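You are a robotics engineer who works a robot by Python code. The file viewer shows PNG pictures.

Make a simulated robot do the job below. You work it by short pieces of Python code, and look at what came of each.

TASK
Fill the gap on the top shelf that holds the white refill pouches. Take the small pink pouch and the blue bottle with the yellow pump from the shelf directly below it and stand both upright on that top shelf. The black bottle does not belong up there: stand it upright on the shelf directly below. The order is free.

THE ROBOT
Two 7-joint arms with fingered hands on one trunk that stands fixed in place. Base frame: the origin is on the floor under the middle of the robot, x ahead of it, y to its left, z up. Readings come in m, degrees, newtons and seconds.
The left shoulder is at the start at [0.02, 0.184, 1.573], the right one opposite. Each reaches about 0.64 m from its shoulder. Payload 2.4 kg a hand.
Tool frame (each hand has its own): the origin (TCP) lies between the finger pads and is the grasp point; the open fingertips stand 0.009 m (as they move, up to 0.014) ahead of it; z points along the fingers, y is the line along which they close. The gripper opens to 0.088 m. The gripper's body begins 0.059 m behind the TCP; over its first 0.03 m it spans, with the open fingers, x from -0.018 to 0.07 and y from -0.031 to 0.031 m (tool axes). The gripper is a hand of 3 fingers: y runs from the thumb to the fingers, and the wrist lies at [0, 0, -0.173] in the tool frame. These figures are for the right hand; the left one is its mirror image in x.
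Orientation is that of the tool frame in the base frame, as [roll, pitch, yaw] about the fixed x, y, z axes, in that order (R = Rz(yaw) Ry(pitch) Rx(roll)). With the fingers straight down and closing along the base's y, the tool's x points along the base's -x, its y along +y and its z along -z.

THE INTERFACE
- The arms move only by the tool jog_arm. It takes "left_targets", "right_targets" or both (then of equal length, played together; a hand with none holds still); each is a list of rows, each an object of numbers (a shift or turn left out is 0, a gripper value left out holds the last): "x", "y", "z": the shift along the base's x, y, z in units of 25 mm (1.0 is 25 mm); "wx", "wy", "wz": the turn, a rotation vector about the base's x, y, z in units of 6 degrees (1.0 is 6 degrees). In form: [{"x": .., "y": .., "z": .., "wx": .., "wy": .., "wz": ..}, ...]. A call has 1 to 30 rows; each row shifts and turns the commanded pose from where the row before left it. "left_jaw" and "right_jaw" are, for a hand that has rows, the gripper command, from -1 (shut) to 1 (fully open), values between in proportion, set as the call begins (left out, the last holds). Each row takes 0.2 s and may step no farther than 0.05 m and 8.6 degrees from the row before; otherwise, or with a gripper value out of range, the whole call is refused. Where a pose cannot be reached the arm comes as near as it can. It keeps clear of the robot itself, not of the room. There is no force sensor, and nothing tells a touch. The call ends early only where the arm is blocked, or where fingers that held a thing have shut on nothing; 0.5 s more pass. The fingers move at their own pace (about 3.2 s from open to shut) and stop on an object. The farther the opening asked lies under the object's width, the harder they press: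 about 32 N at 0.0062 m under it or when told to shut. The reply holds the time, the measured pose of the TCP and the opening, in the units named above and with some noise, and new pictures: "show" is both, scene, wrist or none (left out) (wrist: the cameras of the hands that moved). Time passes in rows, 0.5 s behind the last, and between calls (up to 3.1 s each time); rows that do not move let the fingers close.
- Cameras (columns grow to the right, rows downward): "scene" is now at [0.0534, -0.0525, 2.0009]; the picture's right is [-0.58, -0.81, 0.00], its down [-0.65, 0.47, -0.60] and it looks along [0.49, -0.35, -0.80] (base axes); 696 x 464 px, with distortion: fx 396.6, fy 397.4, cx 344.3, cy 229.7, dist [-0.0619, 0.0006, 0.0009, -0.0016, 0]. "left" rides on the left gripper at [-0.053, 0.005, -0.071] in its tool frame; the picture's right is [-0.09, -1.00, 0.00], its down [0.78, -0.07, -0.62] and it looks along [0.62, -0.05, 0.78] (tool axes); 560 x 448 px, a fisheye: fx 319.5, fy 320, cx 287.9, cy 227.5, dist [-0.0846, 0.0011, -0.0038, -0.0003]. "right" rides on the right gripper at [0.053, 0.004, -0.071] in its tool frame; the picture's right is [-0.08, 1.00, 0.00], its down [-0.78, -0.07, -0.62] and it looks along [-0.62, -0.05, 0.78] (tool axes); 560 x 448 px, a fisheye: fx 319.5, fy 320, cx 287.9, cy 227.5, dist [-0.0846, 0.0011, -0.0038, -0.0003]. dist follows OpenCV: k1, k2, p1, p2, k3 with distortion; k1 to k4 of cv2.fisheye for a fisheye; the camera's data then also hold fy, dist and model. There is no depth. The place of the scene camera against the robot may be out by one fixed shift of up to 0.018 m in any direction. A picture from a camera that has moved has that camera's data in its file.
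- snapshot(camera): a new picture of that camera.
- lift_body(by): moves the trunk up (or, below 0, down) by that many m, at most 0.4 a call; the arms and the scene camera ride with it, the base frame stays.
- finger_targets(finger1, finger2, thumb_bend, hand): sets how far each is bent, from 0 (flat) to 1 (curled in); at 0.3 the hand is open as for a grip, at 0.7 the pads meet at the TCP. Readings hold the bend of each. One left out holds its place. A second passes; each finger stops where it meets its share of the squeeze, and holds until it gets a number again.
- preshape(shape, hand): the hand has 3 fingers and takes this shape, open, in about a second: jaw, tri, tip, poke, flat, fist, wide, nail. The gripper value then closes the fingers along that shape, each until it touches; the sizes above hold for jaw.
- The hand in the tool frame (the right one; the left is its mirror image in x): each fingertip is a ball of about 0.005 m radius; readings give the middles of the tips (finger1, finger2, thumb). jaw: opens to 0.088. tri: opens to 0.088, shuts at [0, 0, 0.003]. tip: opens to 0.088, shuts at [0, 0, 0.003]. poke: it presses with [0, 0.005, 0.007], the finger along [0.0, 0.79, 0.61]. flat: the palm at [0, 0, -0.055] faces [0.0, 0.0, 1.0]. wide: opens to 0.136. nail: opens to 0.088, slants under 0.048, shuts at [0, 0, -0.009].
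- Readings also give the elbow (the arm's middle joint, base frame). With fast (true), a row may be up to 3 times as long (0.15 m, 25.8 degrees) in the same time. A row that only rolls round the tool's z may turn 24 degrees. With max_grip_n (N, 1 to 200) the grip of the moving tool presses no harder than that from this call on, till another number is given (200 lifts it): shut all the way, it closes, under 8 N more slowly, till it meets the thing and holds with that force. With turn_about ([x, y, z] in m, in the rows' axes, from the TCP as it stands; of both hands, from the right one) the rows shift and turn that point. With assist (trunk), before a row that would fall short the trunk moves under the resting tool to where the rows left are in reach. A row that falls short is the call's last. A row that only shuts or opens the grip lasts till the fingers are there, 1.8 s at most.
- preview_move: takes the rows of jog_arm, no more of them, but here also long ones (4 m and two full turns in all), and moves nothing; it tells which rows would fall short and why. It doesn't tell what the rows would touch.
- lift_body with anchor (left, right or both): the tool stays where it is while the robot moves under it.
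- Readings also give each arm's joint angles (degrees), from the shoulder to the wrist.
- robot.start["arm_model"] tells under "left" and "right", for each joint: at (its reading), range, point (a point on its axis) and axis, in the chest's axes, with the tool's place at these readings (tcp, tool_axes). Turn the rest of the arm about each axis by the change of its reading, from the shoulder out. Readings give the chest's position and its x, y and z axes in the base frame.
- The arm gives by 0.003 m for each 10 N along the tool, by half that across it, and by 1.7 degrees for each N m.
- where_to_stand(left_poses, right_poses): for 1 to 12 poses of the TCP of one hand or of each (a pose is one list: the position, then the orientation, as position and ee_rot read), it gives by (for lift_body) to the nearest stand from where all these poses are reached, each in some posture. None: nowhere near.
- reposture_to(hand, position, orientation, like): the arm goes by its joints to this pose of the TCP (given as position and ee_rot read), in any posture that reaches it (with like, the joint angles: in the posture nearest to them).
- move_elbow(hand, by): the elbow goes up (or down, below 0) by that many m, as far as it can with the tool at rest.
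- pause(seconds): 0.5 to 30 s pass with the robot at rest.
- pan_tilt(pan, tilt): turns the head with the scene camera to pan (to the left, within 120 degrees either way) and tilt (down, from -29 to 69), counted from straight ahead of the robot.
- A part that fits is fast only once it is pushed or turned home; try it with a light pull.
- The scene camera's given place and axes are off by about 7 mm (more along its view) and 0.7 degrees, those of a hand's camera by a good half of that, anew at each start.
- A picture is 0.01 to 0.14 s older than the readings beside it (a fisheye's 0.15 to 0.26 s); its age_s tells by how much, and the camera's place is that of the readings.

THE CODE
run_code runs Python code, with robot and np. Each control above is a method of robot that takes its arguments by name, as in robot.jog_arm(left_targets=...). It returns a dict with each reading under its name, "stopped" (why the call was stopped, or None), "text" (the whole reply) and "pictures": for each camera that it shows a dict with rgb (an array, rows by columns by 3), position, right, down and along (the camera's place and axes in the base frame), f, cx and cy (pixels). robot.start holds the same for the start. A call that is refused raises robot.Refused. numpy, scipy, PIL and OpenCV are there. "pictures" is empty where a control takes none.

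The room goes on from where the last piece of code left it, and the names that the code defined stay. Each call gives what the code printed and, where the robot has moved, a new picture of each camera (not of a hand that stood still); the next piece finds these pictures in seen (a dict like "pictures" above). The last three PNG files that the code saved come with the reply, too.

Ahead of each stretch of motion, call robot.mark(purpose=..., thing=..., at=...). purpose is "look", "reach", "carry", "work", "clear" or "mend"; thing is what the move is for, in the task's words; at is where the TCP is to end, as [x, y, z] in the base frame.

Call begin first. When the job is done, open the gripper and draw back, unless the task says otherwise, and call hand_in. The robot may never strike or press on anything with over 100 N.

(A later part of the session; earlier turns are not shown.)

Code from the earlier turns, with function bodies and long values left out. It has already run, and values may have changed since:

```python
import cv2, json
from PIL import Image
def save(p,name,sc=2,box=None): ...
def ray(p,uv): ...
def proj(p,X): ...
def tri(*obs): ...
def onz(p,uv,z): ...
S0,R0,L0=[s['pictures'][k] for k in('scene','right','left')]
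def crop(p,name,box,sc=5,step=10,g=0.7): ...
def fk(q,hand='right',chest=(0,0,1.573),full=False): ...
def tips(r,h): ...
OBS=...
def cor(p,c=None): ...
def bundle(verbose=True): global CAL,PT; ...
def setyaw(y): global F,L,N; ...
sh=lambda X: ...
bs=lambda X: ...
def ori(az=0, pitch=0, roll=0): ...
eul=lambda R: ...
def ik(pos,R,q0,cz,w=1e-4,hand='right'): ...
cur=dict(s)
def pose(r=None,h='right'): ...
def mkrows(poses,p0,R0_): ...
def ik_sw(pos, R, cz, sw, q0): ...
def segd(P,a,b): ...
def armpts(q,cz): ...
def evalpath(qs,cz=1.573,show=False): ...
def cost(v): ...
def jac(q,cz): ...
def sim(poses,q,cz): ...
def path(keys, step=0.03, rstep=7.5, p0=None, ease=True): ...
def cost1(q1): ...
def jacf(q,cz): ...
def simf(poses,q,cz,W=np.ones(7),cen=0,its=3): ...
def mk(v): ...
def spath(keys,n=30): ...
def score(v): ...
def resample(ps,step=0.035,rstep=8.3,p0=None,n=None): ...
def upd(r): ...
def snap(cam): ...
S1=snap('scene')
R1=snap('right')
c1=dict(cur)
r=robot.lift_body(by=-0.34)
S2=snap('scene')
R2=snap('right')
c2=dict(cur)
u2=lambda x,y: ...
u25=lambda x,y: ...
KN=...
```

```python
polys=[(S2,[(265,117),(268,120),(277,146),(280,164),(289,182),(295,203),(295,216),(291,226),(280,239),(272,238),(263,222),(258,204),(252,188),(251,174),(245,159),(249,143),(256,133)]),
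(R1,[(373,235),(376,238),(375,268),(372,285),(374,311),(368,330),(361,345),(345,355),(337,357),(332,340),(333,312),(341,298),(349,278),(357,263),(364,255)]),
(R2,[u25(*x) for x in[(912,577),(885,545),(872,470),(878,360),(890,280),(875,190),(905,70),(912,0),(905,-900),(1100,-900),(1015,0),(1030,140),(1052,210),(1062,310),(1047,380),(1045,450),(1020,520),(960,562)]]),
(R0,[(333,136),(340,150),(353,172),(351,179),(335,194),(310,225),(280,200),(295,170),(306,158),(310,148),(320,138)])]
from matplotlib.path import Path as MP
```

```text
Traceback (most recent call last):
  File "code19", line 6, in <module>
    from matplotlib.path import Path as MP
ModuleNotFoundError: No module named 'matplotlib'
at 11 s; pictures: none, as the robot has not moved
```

```python
def inside(poly,uv):
    m=np.zeros((4000,4000),np.uint8);cv2.fillPoly(m,[np.round((np.array(poly)+500)*3).astype(np.int32)],1)
    i=np.clip(np.round((uv+500)*3).astype(int),0,3999);return m[i[:,1],i[:,0]]>0
ns=np.arange(0.46,0.62,0.002);ls=np.arange(0.16,0.26,0.001);zs=np.arange(1.03,1.26,0.02)
G=np.stack(np.meshgrid(ns,ls,zs,indexing='ij'),-1).reshape(-1,3);ok=np.ones(len(G),bool)
for p,pl in polys: ok&=inside(pl,proj(cor(p),bs(G)))
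for z in zs:
    g=G[ok&(abs(G[:,2]-z)<1e-4)]
    if len(g):
        o='z %.2f n %.3f..%.3f'%(z,g[:,0].min(),g[:,0].max())
        for n_ in(0.50,0.52,0.54,0.56):
            h=g[abs(g[:,0]-n_)<1e-4]
            if len(h):o+=' | n%.2f l %.3f..%.3f'%(n_,h[:,1].min(),h[:,1].max())
        print(o)
ps=path([(bs((0.44,0.203,1.143)),ori(11,3)),(bs((0.48,0.205,1.14)),ori(5,0)),(bs((0.528,0.207,1.14)),ori(4,0))],step=0.02,rstep=6)
Q,er=simf(ps,cur['right_joint angles'],cur['chest position'][2]);print(Q.round(0))
print(robot.preview_move(right_targets=mkrows(ps,*pose()))['text'])
```

```text
z 1.03 n 0.488..0.618 | n0.50 l 0.189..0.216 | n0.52 l 0.178..0.230 | n0.54 l 0.177..0.239 | n0.56 l 0.180..0.247
z 1.05 n 0.486..0.618 | n0.50 l 0.184..0.219 | n0.52 l 0.175..0.232 | n0.54 l 0.176..0.239 | n0.56 l 0.179..0.247
z 1.07 n 0.482..0.618 | n0.50 l 0.179..0.222 | n0.52 l 0.174..0.232 | n0.54 l 0.177..0.239 | n0.56 l 0.181..0.244
z 1.09 n 0.480..0.618 | n0.50 l 0.174..0.222 | n0.52 l 0.176..0.231 | n0.54 l 0.179..0.238 | n0.56 l 0.181..0.241
z 1.11 n 0.478..0.618 | n0.50 l 0.174..0.222 | n0.52 l 0.177..0.229 | n0.54 l 0.179..0.237 | n0.56 l 0.184..0.238
z 1.13 n 0.474..0.618 | n0.50 l 0.174..0.223 | n0.52 l 0.179..0.233 | n0.54 l 0.184..0.233 | n0.56 l 0.188..0.235
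z 1.15 n 0.472..0.618 | n0.50 l 0.179..0.224 | n0.52 l 0.184..0.229 | n0.54 l 0.190..0.230 | n0.56 l 0.196..0.233
z 1.17 n 0.472..0.618 | n0.50 l 0.186..0.222 | n0.52 l 0.192..0.225 | n0.54 l 0.196..0.228 | n0.56 l 0.201..0.230
z 1.19 n 0.472..0.618 | n0.50 l 0.190..0.218 | n0.52 l 0.195..0.223 | n0.54 l 0.199..0.226 | n0.56 l 0.204..0.226
z 1.21 n 0.470..0.616 | n0.50 l 0.192..0.216 | n0.52 l 0.197..0.220 | n0.54 l 0.201..0.222 | n0.56 l 0.205..0.223
z 1.23 n 0.468..0.598 | n0.50 l 0.190..0.215 | n0.52 l 0.195..0.218 | n0.54 l 0.199..0.219 | n0.56 l 0.203..0.216
z 1.25 n 0.464..0.574 | n0.50 l 0.188..0.212 | n0.52 l 0.192..0.212 | n0.54 l 0.196..0.211 | n0.56 l 0.202..0.209
[[ 68.  37.  99. 130.  -9. 106.  -5.]
 [ 68.  35.  98. 124. -12. 107.  -4.]
 [ 68.  33.  98. 118. -14. 108.  -3.]
 [ 68.  31.  98. 111. -15. 108.  -2.]
 [ 68.  29.  98. 104. -17. 108.  -1.]
 [ 68.  28.  98.  99. -17. 106.   0.]
 [ 69.  28.  98.  93. -18. 104.   2.]
 [ 69.  28.  98.  88. -18. 100.   2.]
 [ 70.  28.  98.  84. -17.  96.   3.]
 [ 70.  28.  99.  81. -17.  94.   3.]
 [ 70.  28.  99.  80. -17.  93.   4.]]
every row is in reach
right fingertips at the last pose, as now bent (base frame): [[0.488, -0.268, 1.148], [0.488, -0.268, 1.132], [0.553, -0.193, 1.14]]
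at 11 s; pictures: scene
```

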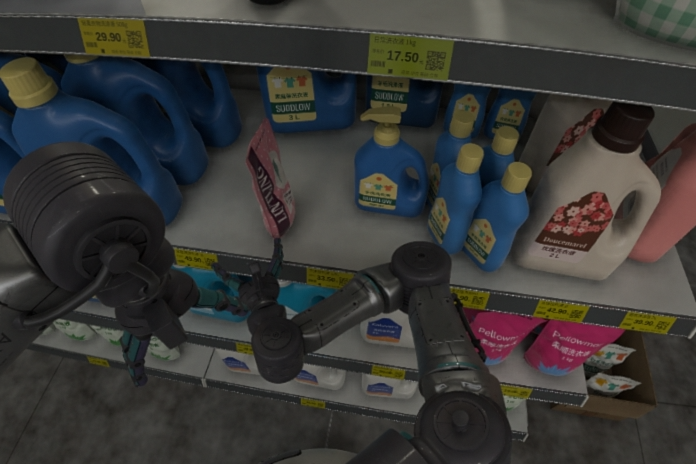

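```python
def go(keys,step=0.025,rstep=6,jaw=None,grip=None,check=True,**kw):
    ps=path([(bs(k[0]),k[1]) for k in keys],step,rstep,p0=CMD[0]);rows=mkrows(ps,*CMD[0])
    assert len(rows)<=30,len(rows)
    if check:
        t=robot.preview_move(right_targets=rows)['text']
        if not t.startswith('every'): print('NOT MOVED',t);raise RuntimeError('preview')
    a=dict(right_targets=rows,**kw)
    if jaw is not None:a['right_jaw']=jaw
    if grip is not None:a['max_grip_n']=grip
    r=robot.jog_arm(**a);upd(r);CMD[0]=ps[-1] if r['stopped'] is None else pose()
    if r['stopped']: print(r['text']);raise RuntimeError('stopped')
    return r
CMD=[pose()]
go([((0.43,0.196,1.135),ori(13,3)),((0.465,0.199,1.127),ori(7,0))],step=0.02)
R3=snap('right');S3=snap('scene');c3=dict(cur)
def overlay(p,name,pts,sc=2.5,box=None):
    box=box or (0,0,p['rgb'].shape[1],p['rgb'].shape[0])
    im=cv2.resize(p['rgb'][box[1]:box[3],box[0]:box[2]],None,fx=sc,fy=sc,interpolation=cv2.INTER_CUBIC);im=np.ascontiguousarray((255*(im/255.)**0.7).astype(np.uint8))
    for uv in proj(cor(p),bs(pts)): cv2.circle(im,tuple(int(x) for x in((uv-box[:2]+.5)*sc)),3,(0,255,0),-1)
    Image.fromarray(im).save(name)
pts=[(0.53,0.207+d,1.125) for d in(-0.044,-0.025,0,0.025,0.044)]+[sh(PT['pouch bot near'])]+list(sh(tips(cur,'right')))
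overlay(R3,'a.png',pts);overlay(S3,'b.png',pts,6,(190,100,340,290))
```

```text
stopped None | t 13.2 shelf pos [0.4634 0.2019 1.1261] az 7.0 pitch 0.0 roll -0.1 w 0.0879 q [67.5, 28.8, 94.9, 96.7, -19.2, 105.9, 3.6] elbow [ 0.3567 -0.0322  1.1516] chest [-0.0002, 0.0002, 1.2328]
at 13 s; pictures: scene, right, a.png, b.png
```

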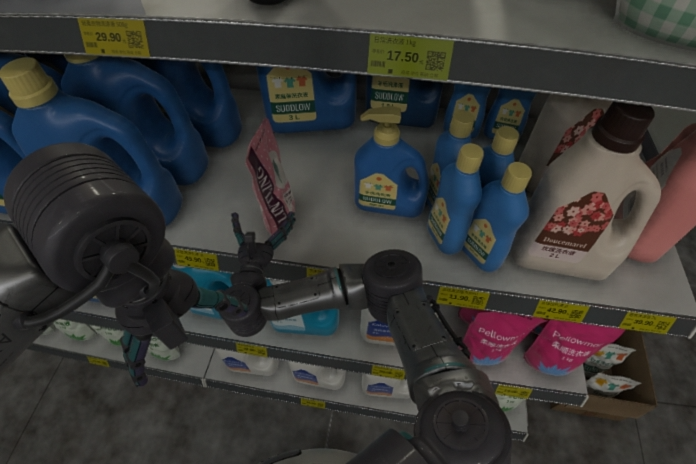

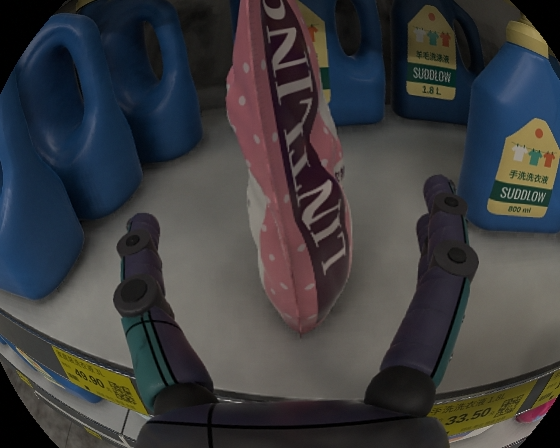

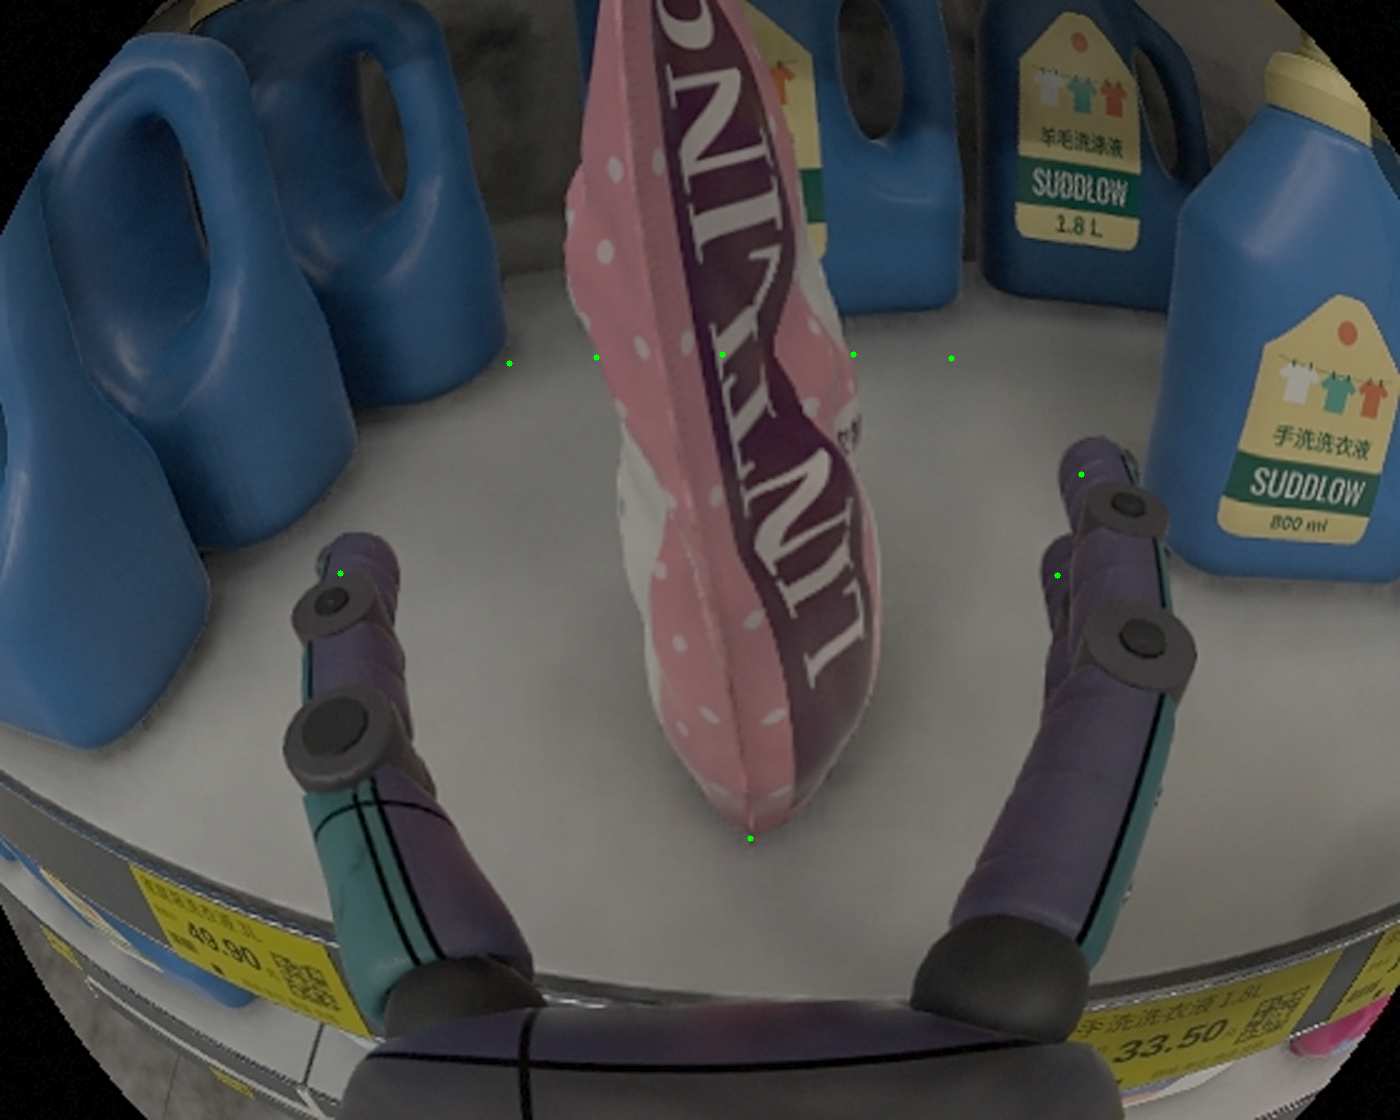

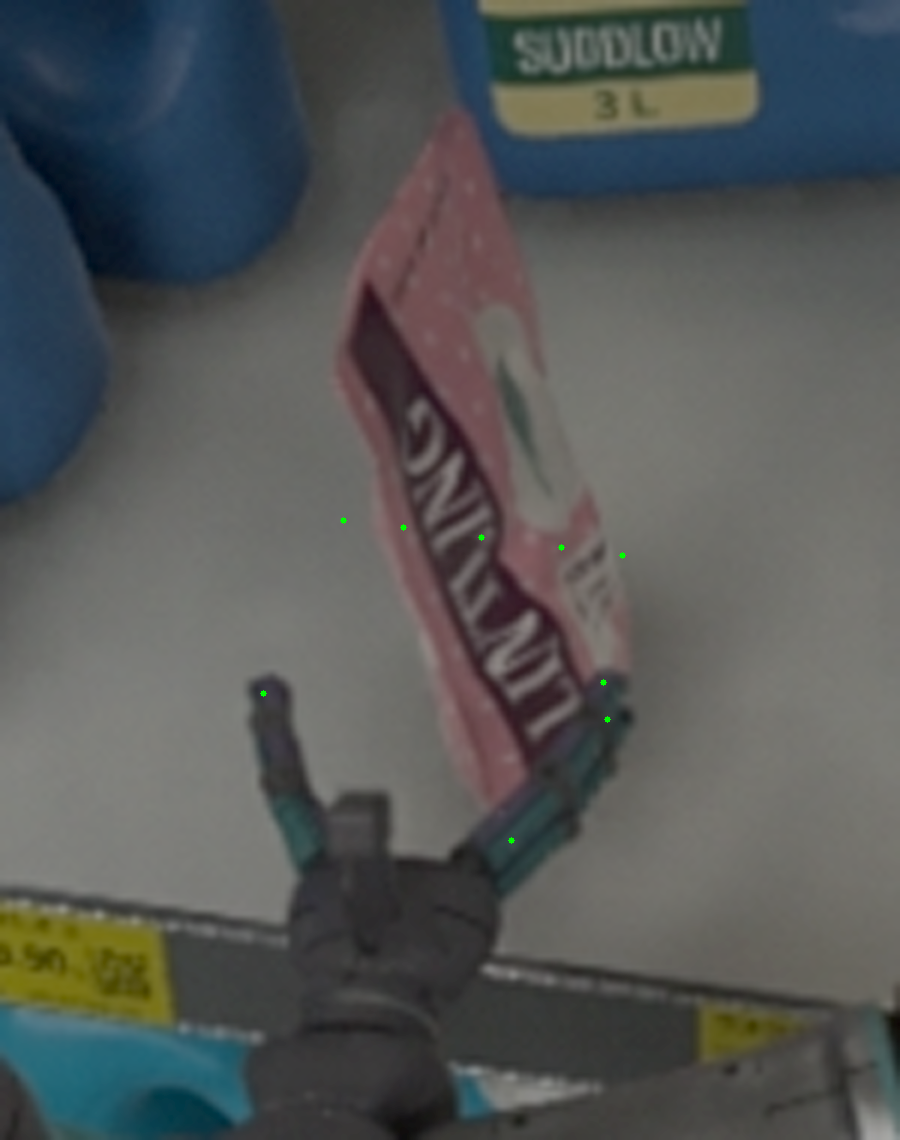

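```python
go([((0.529,0.206,1.124),ori(7,0))],step=0.02)
def grip(jaw,n=None,rows=1):
    a=dict(right_targets=[{'x':0.}]*rows,right_jaw=jaw)
    if n:a['max_grip_n']=n
    r=robot.jog_arm(**a);upd(r);print(cur['right_bend'],cur['right_fingertips']);return r
R4a=snap('right')
grip(-1,28)
R4=snap('right');S4=snap('scene');c4=dict(cur)
save(R4a,'a.png',1.5);save(R4,'b.png',1.5);save(S4,'c.png',5,(190,100,340,290))
```

```text
stopped None | t 14.8 shelf pos [0.5275 0.2066 1.1229] az 6.8 pitch 0.1 roll -0.2 w 0.0879 q [69.7, 29.4, 95.5, 81.3, -16.7, 90.3, 7.0] elbow [ 0.359  -0.0331  1.1596] chest [-0.0002, 0.0002, 1.2328]
stopped None | t 20.6 shelf pos [0.5272 0.207  1.1244] az 7.0 pitch -0.0 roll -0.3 w 0.0082 q [69.8, 29.6, 95.4, 81.8, -16.7, 90.6, 6.8] elbow [ 0.359  -0.035   1.1588] chest [-0.0001, 0.0001, 1.2328]
[0.81, 0.76, 0.55] [[0.0082, -0.0111, -0.002], [-0.008, -0.0048, 0.001], [0.0007, -0.0186, 0.0017]]
at 21 s; pictures: scene, right, a.png, b.png, c.png
```

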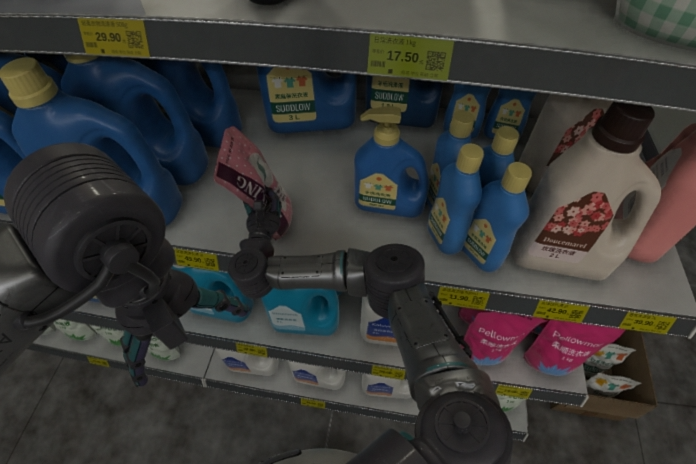

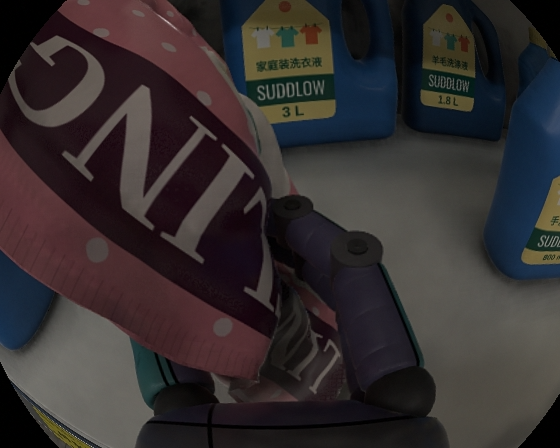

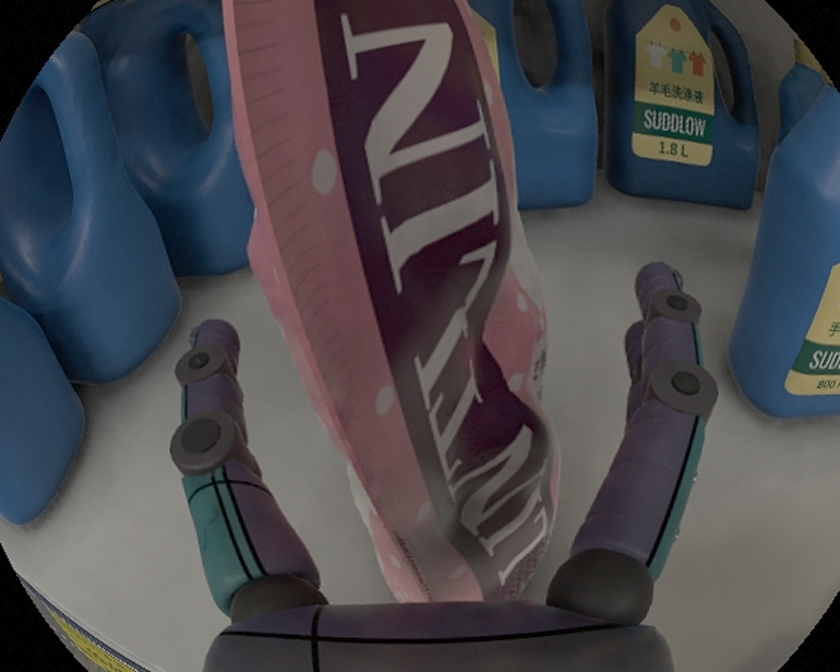

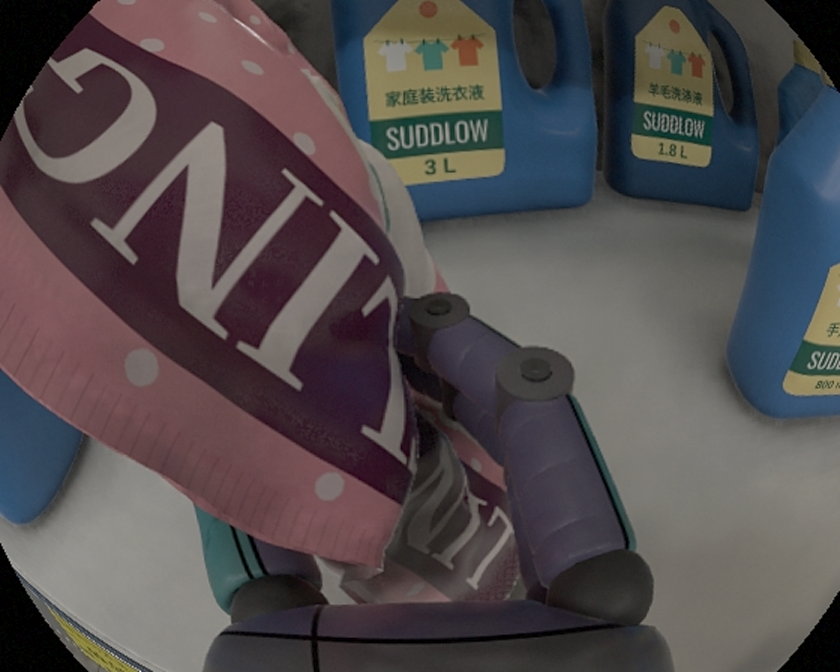

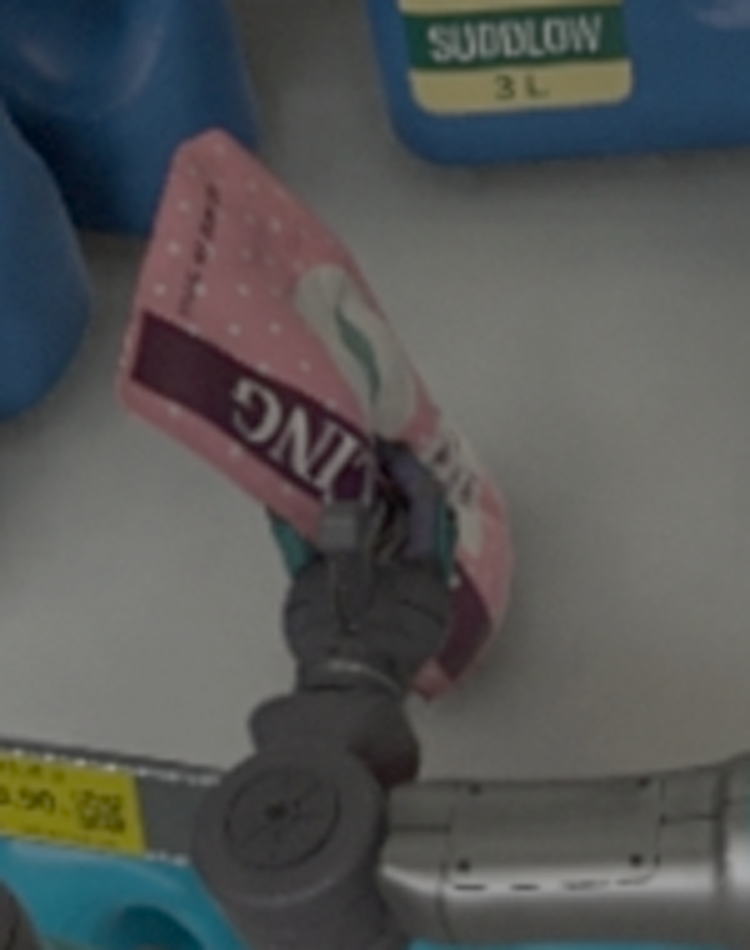

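```python
robot.mark(purpose='carry',thing='small pink pouch',at=[float(x) for x in bs((0.60,0.02,1.552))])
go([((0.529,0.206,1.134),ori(7,0)),((0.52,0.205,1.152),ori(7,0))],step=0.008,grip=16)
R5=snap('right');S5=snap('scene');c5=dict(cur);print(cur['right_bend'],cur['right_fingertips'])
L5=snap('left')
save(L5,'a.png',2);save(R5,'b.png',1.5);save(S5,'c.png',5,(190,100,340,290))
```

```text
stopped None | t 22.9 shelf pos [0.5193 0.2029 1.1518] az 7.1 pitch 0.2 roll -0.5 w 0.006 q [72.0, 31.3, 98.1, 87.8, -15.0, 93.9, 1.6] elbow [ 0.3639 -0.039   1.1672] chest [0.0016, -0.0001, 1.2318]
[0.77, 0.74, 0.57] [[0.0084, -0.006, 0.002], [-0.0079, -0.0021, 0.0032], [-0.0002, -0.0159, 0.001]]
at 23 s; pictures: scene, right, a.png, b.png, c.png
```

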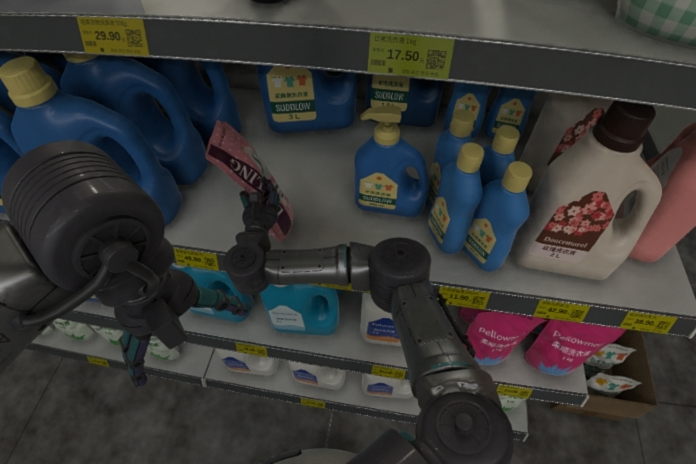

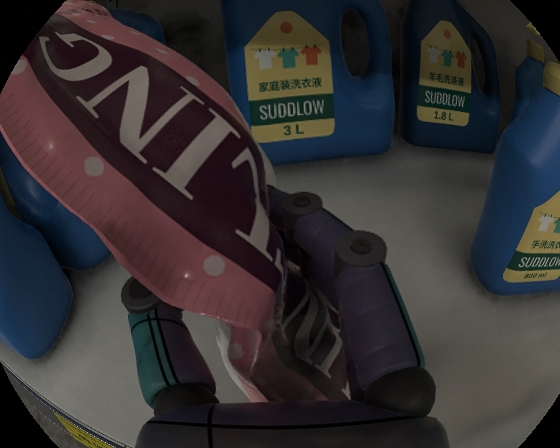

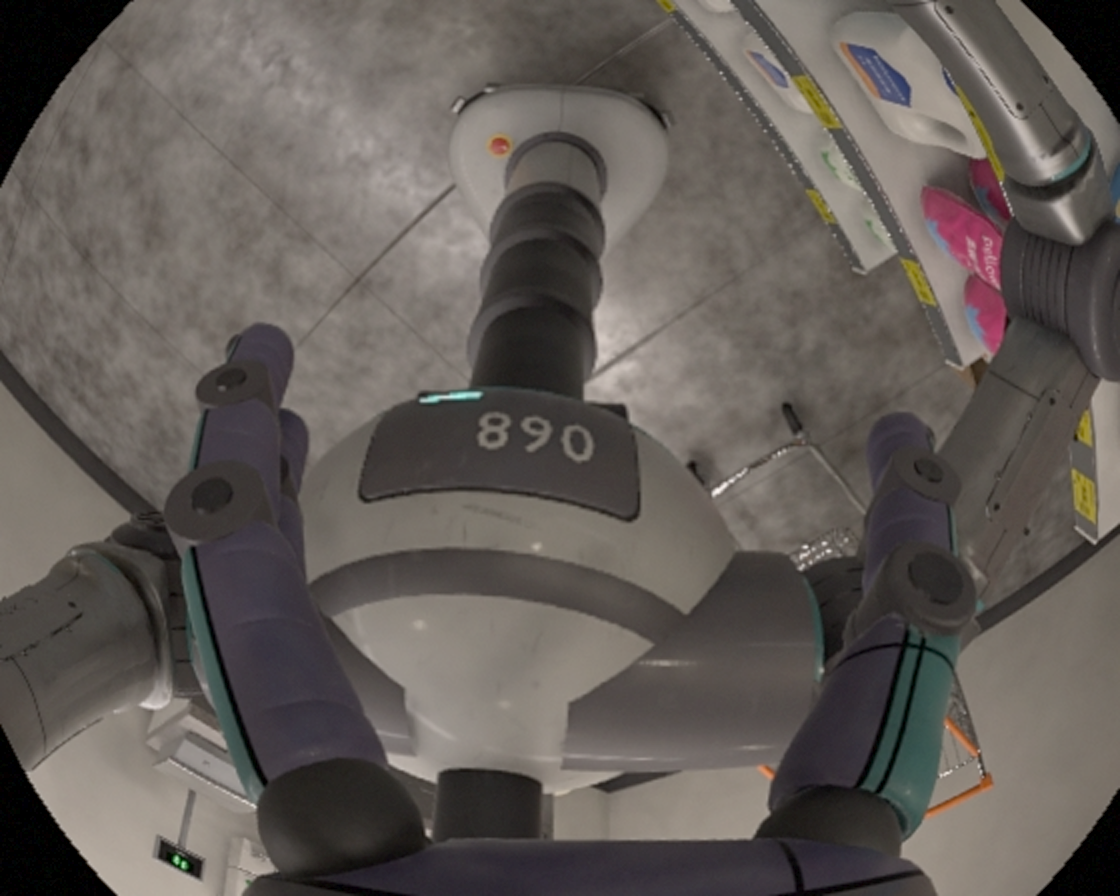

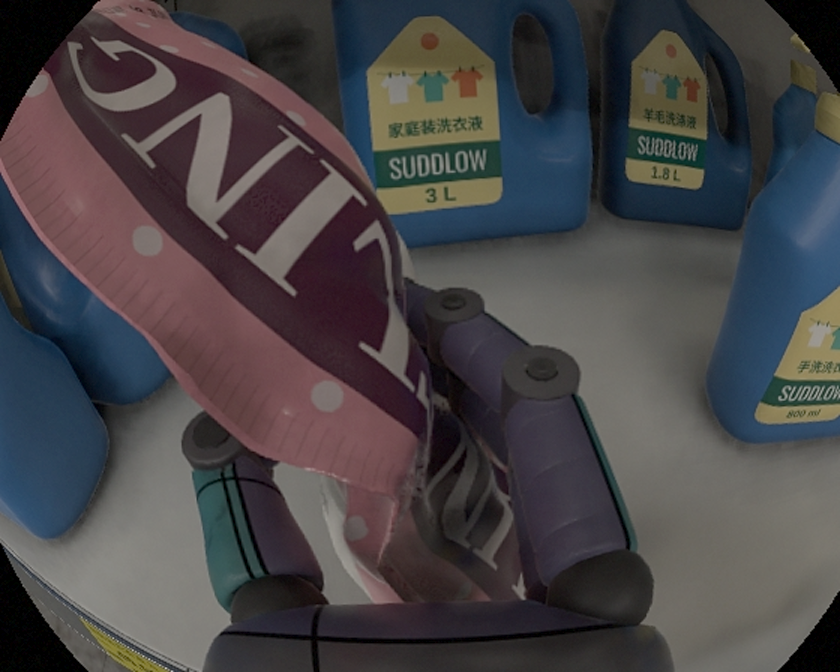

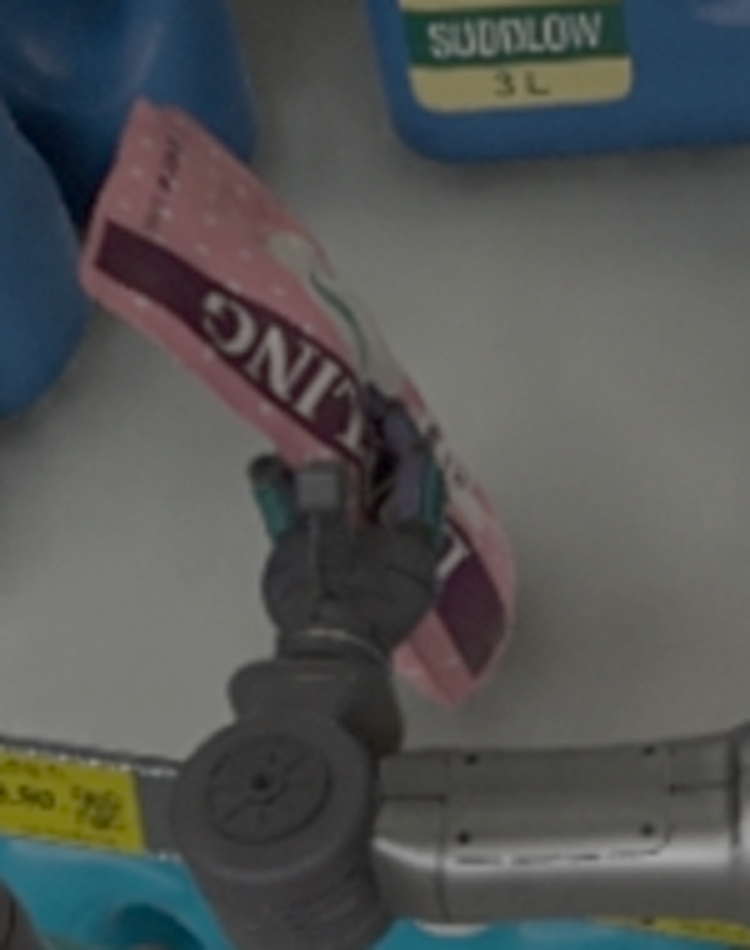

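```python
def sph(p,uv,C,rad):
    o,d=ray(cor(p),uv);b=(C-o)@d;h=rad**2-np.linalg.norm(o+b*d-C)**2
    return [sh(o+(b+sg*np.sqrt(max(h,0)))*d) for sg in(-1,1)]
G0=bs((0.53,0.207,1.124));t=tips(c5,'right');G5=(t[0]+t[1])/4+t[2]/2;print(sh(G5))
c5x=lambda x,y:(190+x/5-.4,100+y/5-.4)
for k,uv in[('pouch bot near',c5x(452,703)),('pouch top near',c5x(80,278)),('pouch top far',c5x(165,105)),('pouch band top',c5x(108,219))]:
    print(k,sh(PT[k]-G0),[x-sh(G5) for x in sph(S5,uv,G5,np.linalg.norm(PT[k]-G0))])
u15=lambda x,y:(x/1.5-.17,y/1.5-.17)
# letter corners before / now
for nm,a,b in[('I left-bottom',[(R3,u25(697,262)),(R4a,u15(397,290)),(R2,u25(941,190))],[(R5,u15(296,294)),(S5,c5x(306,425))]),
 ('N left-top',[(R3,u25(668,65)),(R4a,u15(343,16))],[(R5,u15(125,139)),(S5,c5x(240,357))]),
 ('I right-top',[(R3,u25(776,194)),(R4a,u15(480,101))],[(R5,u15(329,169)),(S5,c5x(325,350))])]:
    A=tri(*[(cor(p),uv) for p,uv in a]);B=tri(*[(cor(p),uv) for p,uv in b]);print(nm,sh(A[0]-G0),A[1],sh(B[0]-G5),B[1])
```

```text
[0.5199 0.213  1.1517]
pouch bot near [-0.0392 -0.0046 -0.1025] [array([-0.0889, -0.051 , -0.0395]), array([-0.0591, -0.0363, -0.0851])]
pouch top near [-0.0525  0.0014  0.1246] [array([-0.0598,  0.0479,  0.1115]), array([ 0.0493,  0.1259, -0.0005])]
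pouch top far [0.0658 0.01   0.1083] [array([0.0126, 0.0474, 0.1172]), array([0.0689, 0.0812, 0.0693])]
pouch band top [-0.0159  0.007   0.1159] [array([-0.022 ,  0.0576,  0.0997]), array([0.0445, 0.1024, 0.0357])]
I left-bottom [-0.0375 -0.0025  0.0318] [0.0012, 0.0012, 0.002] [-0.0364  0.0009  0.0325] [0.0015, 0.0015]
N left-top [-0.0416 -0.0028  0.0598] [0.0002, 0.0002] [-0.0306  0.0226  0.0537] [0.0003, 0.0003]
I right-top [-0.1817 -0.0213  0.0724] [0.0043, 0.0043] [-0.0079  0.0041  0.0376] [0.0001, 0.0001]
at 23 s; pictures: none, as the robot has not moved
```

```python
cS=cor(S1)
print('top shelf things',sh([onz(cS,uv,1.448) for uv in[(402,135),(370,122),(488,175),(453,155),(522,205),(150,177),(169,163),(190,118)]]))
go([((0.46,0.202,1.165),ori(13,-2,8)),((0.35,0.19,1.165),ori(38,-5,17))],step=0.018,rstep=4)
R6=snap('right');S6=snap('scene');c6=dict(cur);print(cur['right_bend'],cur['right_fingertips'])
L6=snap('left')
save(L6,'a.png',4,(280,0,560,200));save(R6,'b.png',1.5);crop(S6,'c.png',(170,170,320,360),6)
```

```text
top shelf things [[ 0.7373 -0.0172  1.448 ]
 [ 0.7684  0.0549  1.448 ]
 [ 0.6496 -0.1917  1.448 ]
 [ 0.6942 -0.1239  1.448 ]
 [ 0.5832 -0.2507  1.448 ]
 [ 0.5367  0.4562  1.448 ]
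 [ 0.579   0.4355  1.448 ]
 [ 0.7204  0.4513  1.448 ]]
stopped None | t 26.4 shelf pos [0.348  0.1896 1.1626] az 38.0 pitch -4.9 roll 17.0 w 0.006 q [63.9, 38.9, 92.1, 134.9, -30.5, 101.7, 11.9] elbow [ 0.3656 -0.0782  1.1451] chest [0.0001, 0.0008, 1.2325]
[0.77, 0.74, 0.57] [[0.0082, -0.0071, 0.0023], [-0.0079, -0.0021, 0.0032], [-0.0002, -0.0159, 0.001]]
at 27 s; pictures: scene, right, a.png, b.png, c.png
```

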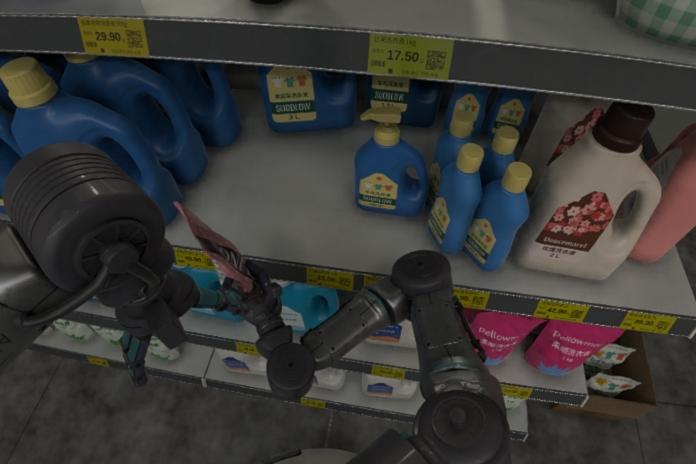

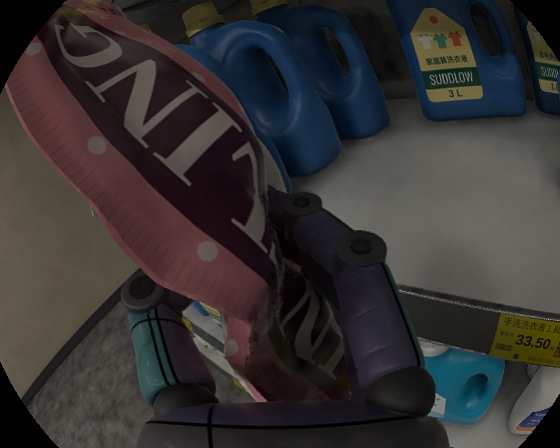

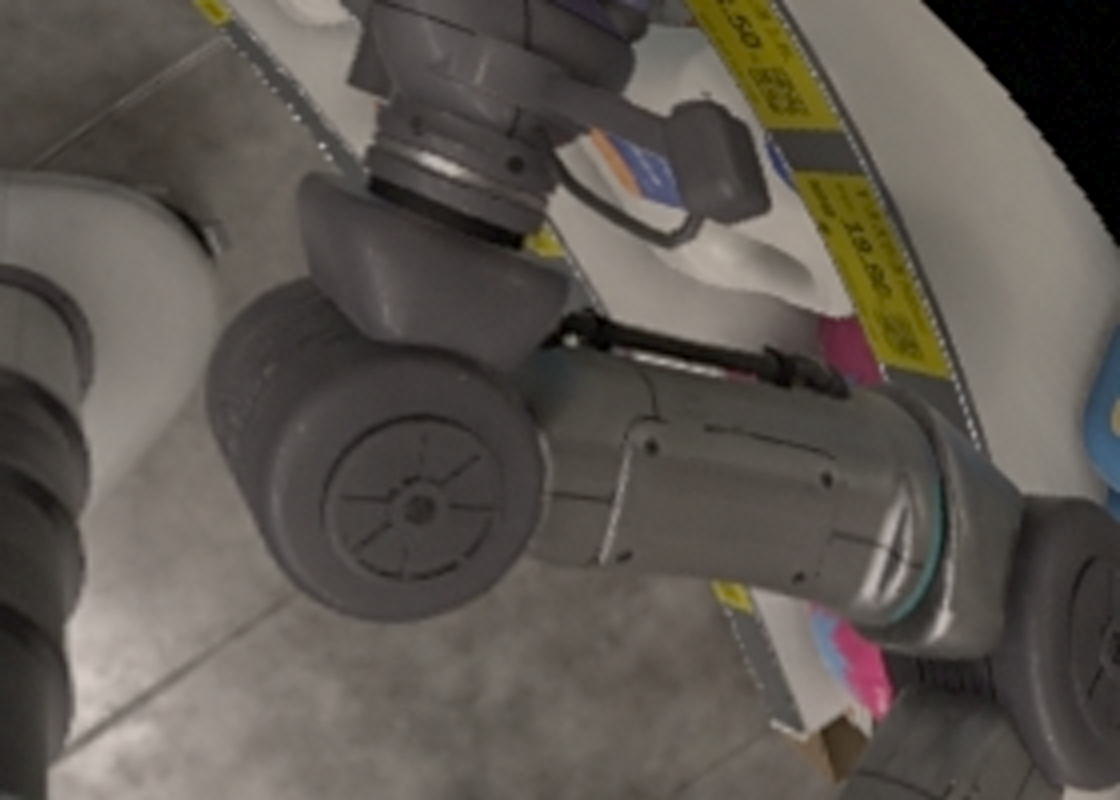

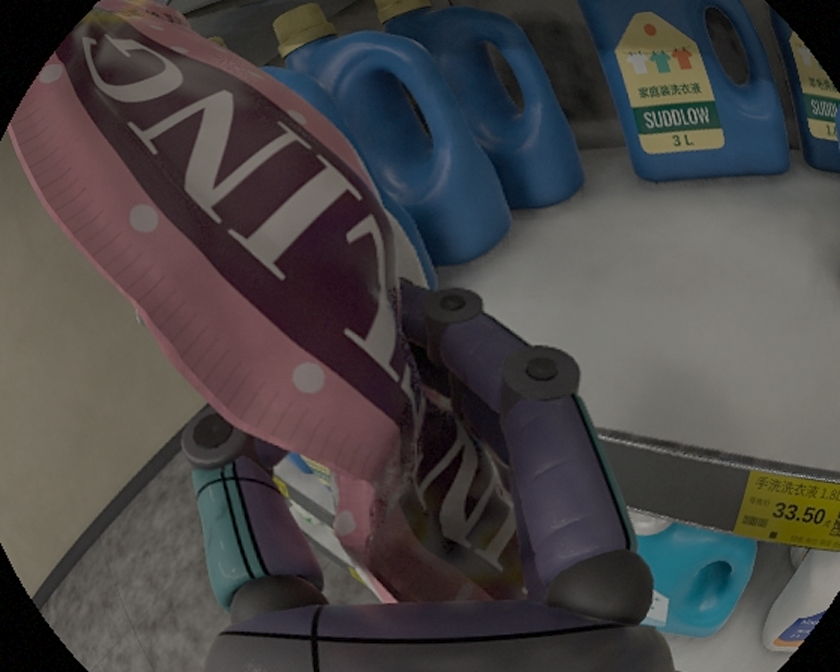

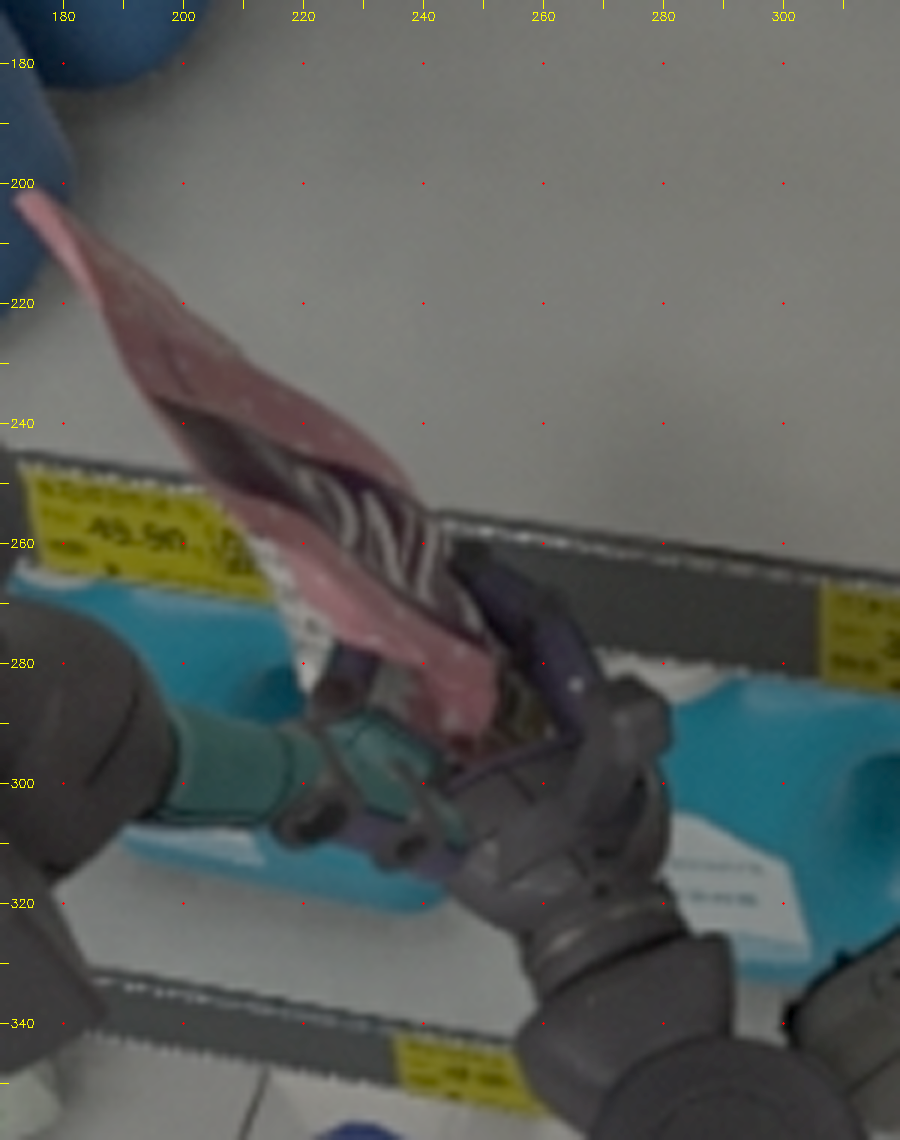

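```python
print(sh(onz(cor(S6),(174,202),1.24)))
def lift(by):
    r=robot.lift_body(by=by);upd(r);CMD[0]=(CMD[0][0]+[0,0,by],CMD[0][1])
    if r['stopped']: print(r['text']);raise RuntimeError('stopped')
lift(0.38)
R7=snap('right');S7=snap('scene');c7=dict(cur)
go([((0.40,0.14,1.595),ori(32,-5,17)),((0.50,0.045,1.60),ori(18,-6,17)),((0.595,0.025,1.59),ori(8,-7,17))],step=0.02,rstep=4)
R8=snap('right');S8=snap('scene');c8=dict(cur);L8=snap('left');print(cur['right_bend'],cur['right_fingertips'])
save(L8,'a.png',4,(280,0,560,200));save(R8,'b.png',1.5);crop(S8,'c.png',(300,30,460,240),6)
```

```text
[0.3865 0.2862 1.24  ]
stopped None | t 31.9 shelf pos [0.3485 0.1906 1.5428] az 37.9 pitch -4.9 roll 17.1 w 0.006 q [63.5, 38.9, 92.4, 134.8, -30.6, 101.4, 11.8] elbow [ 0.3658 -0.0752  1.5227] chest [0.0016, -0.0009, 1.6118]
stopped None | t 36.4 shelf pos [0.595  0.0254 1.5871] az 8.5 pitch -7.0 roll 16.7 w 0.006 q [68.6, 74.6, 104.2, 110.8, -16.1, 73.4, 23.3] elbow [ 0.3625 -0.215   1.5863] chest [0.0016, -0.0012, 1.6114]
[0.77, 0.74, 0.57] [[0.0082, -0.0071, 0.0023], [-0.0081, -0.0021, 0.0025], [-0.0002, -0.0159, 0.001]]
at 37 s; pictures: scene, right, left, a.png, b.png, c.png
```

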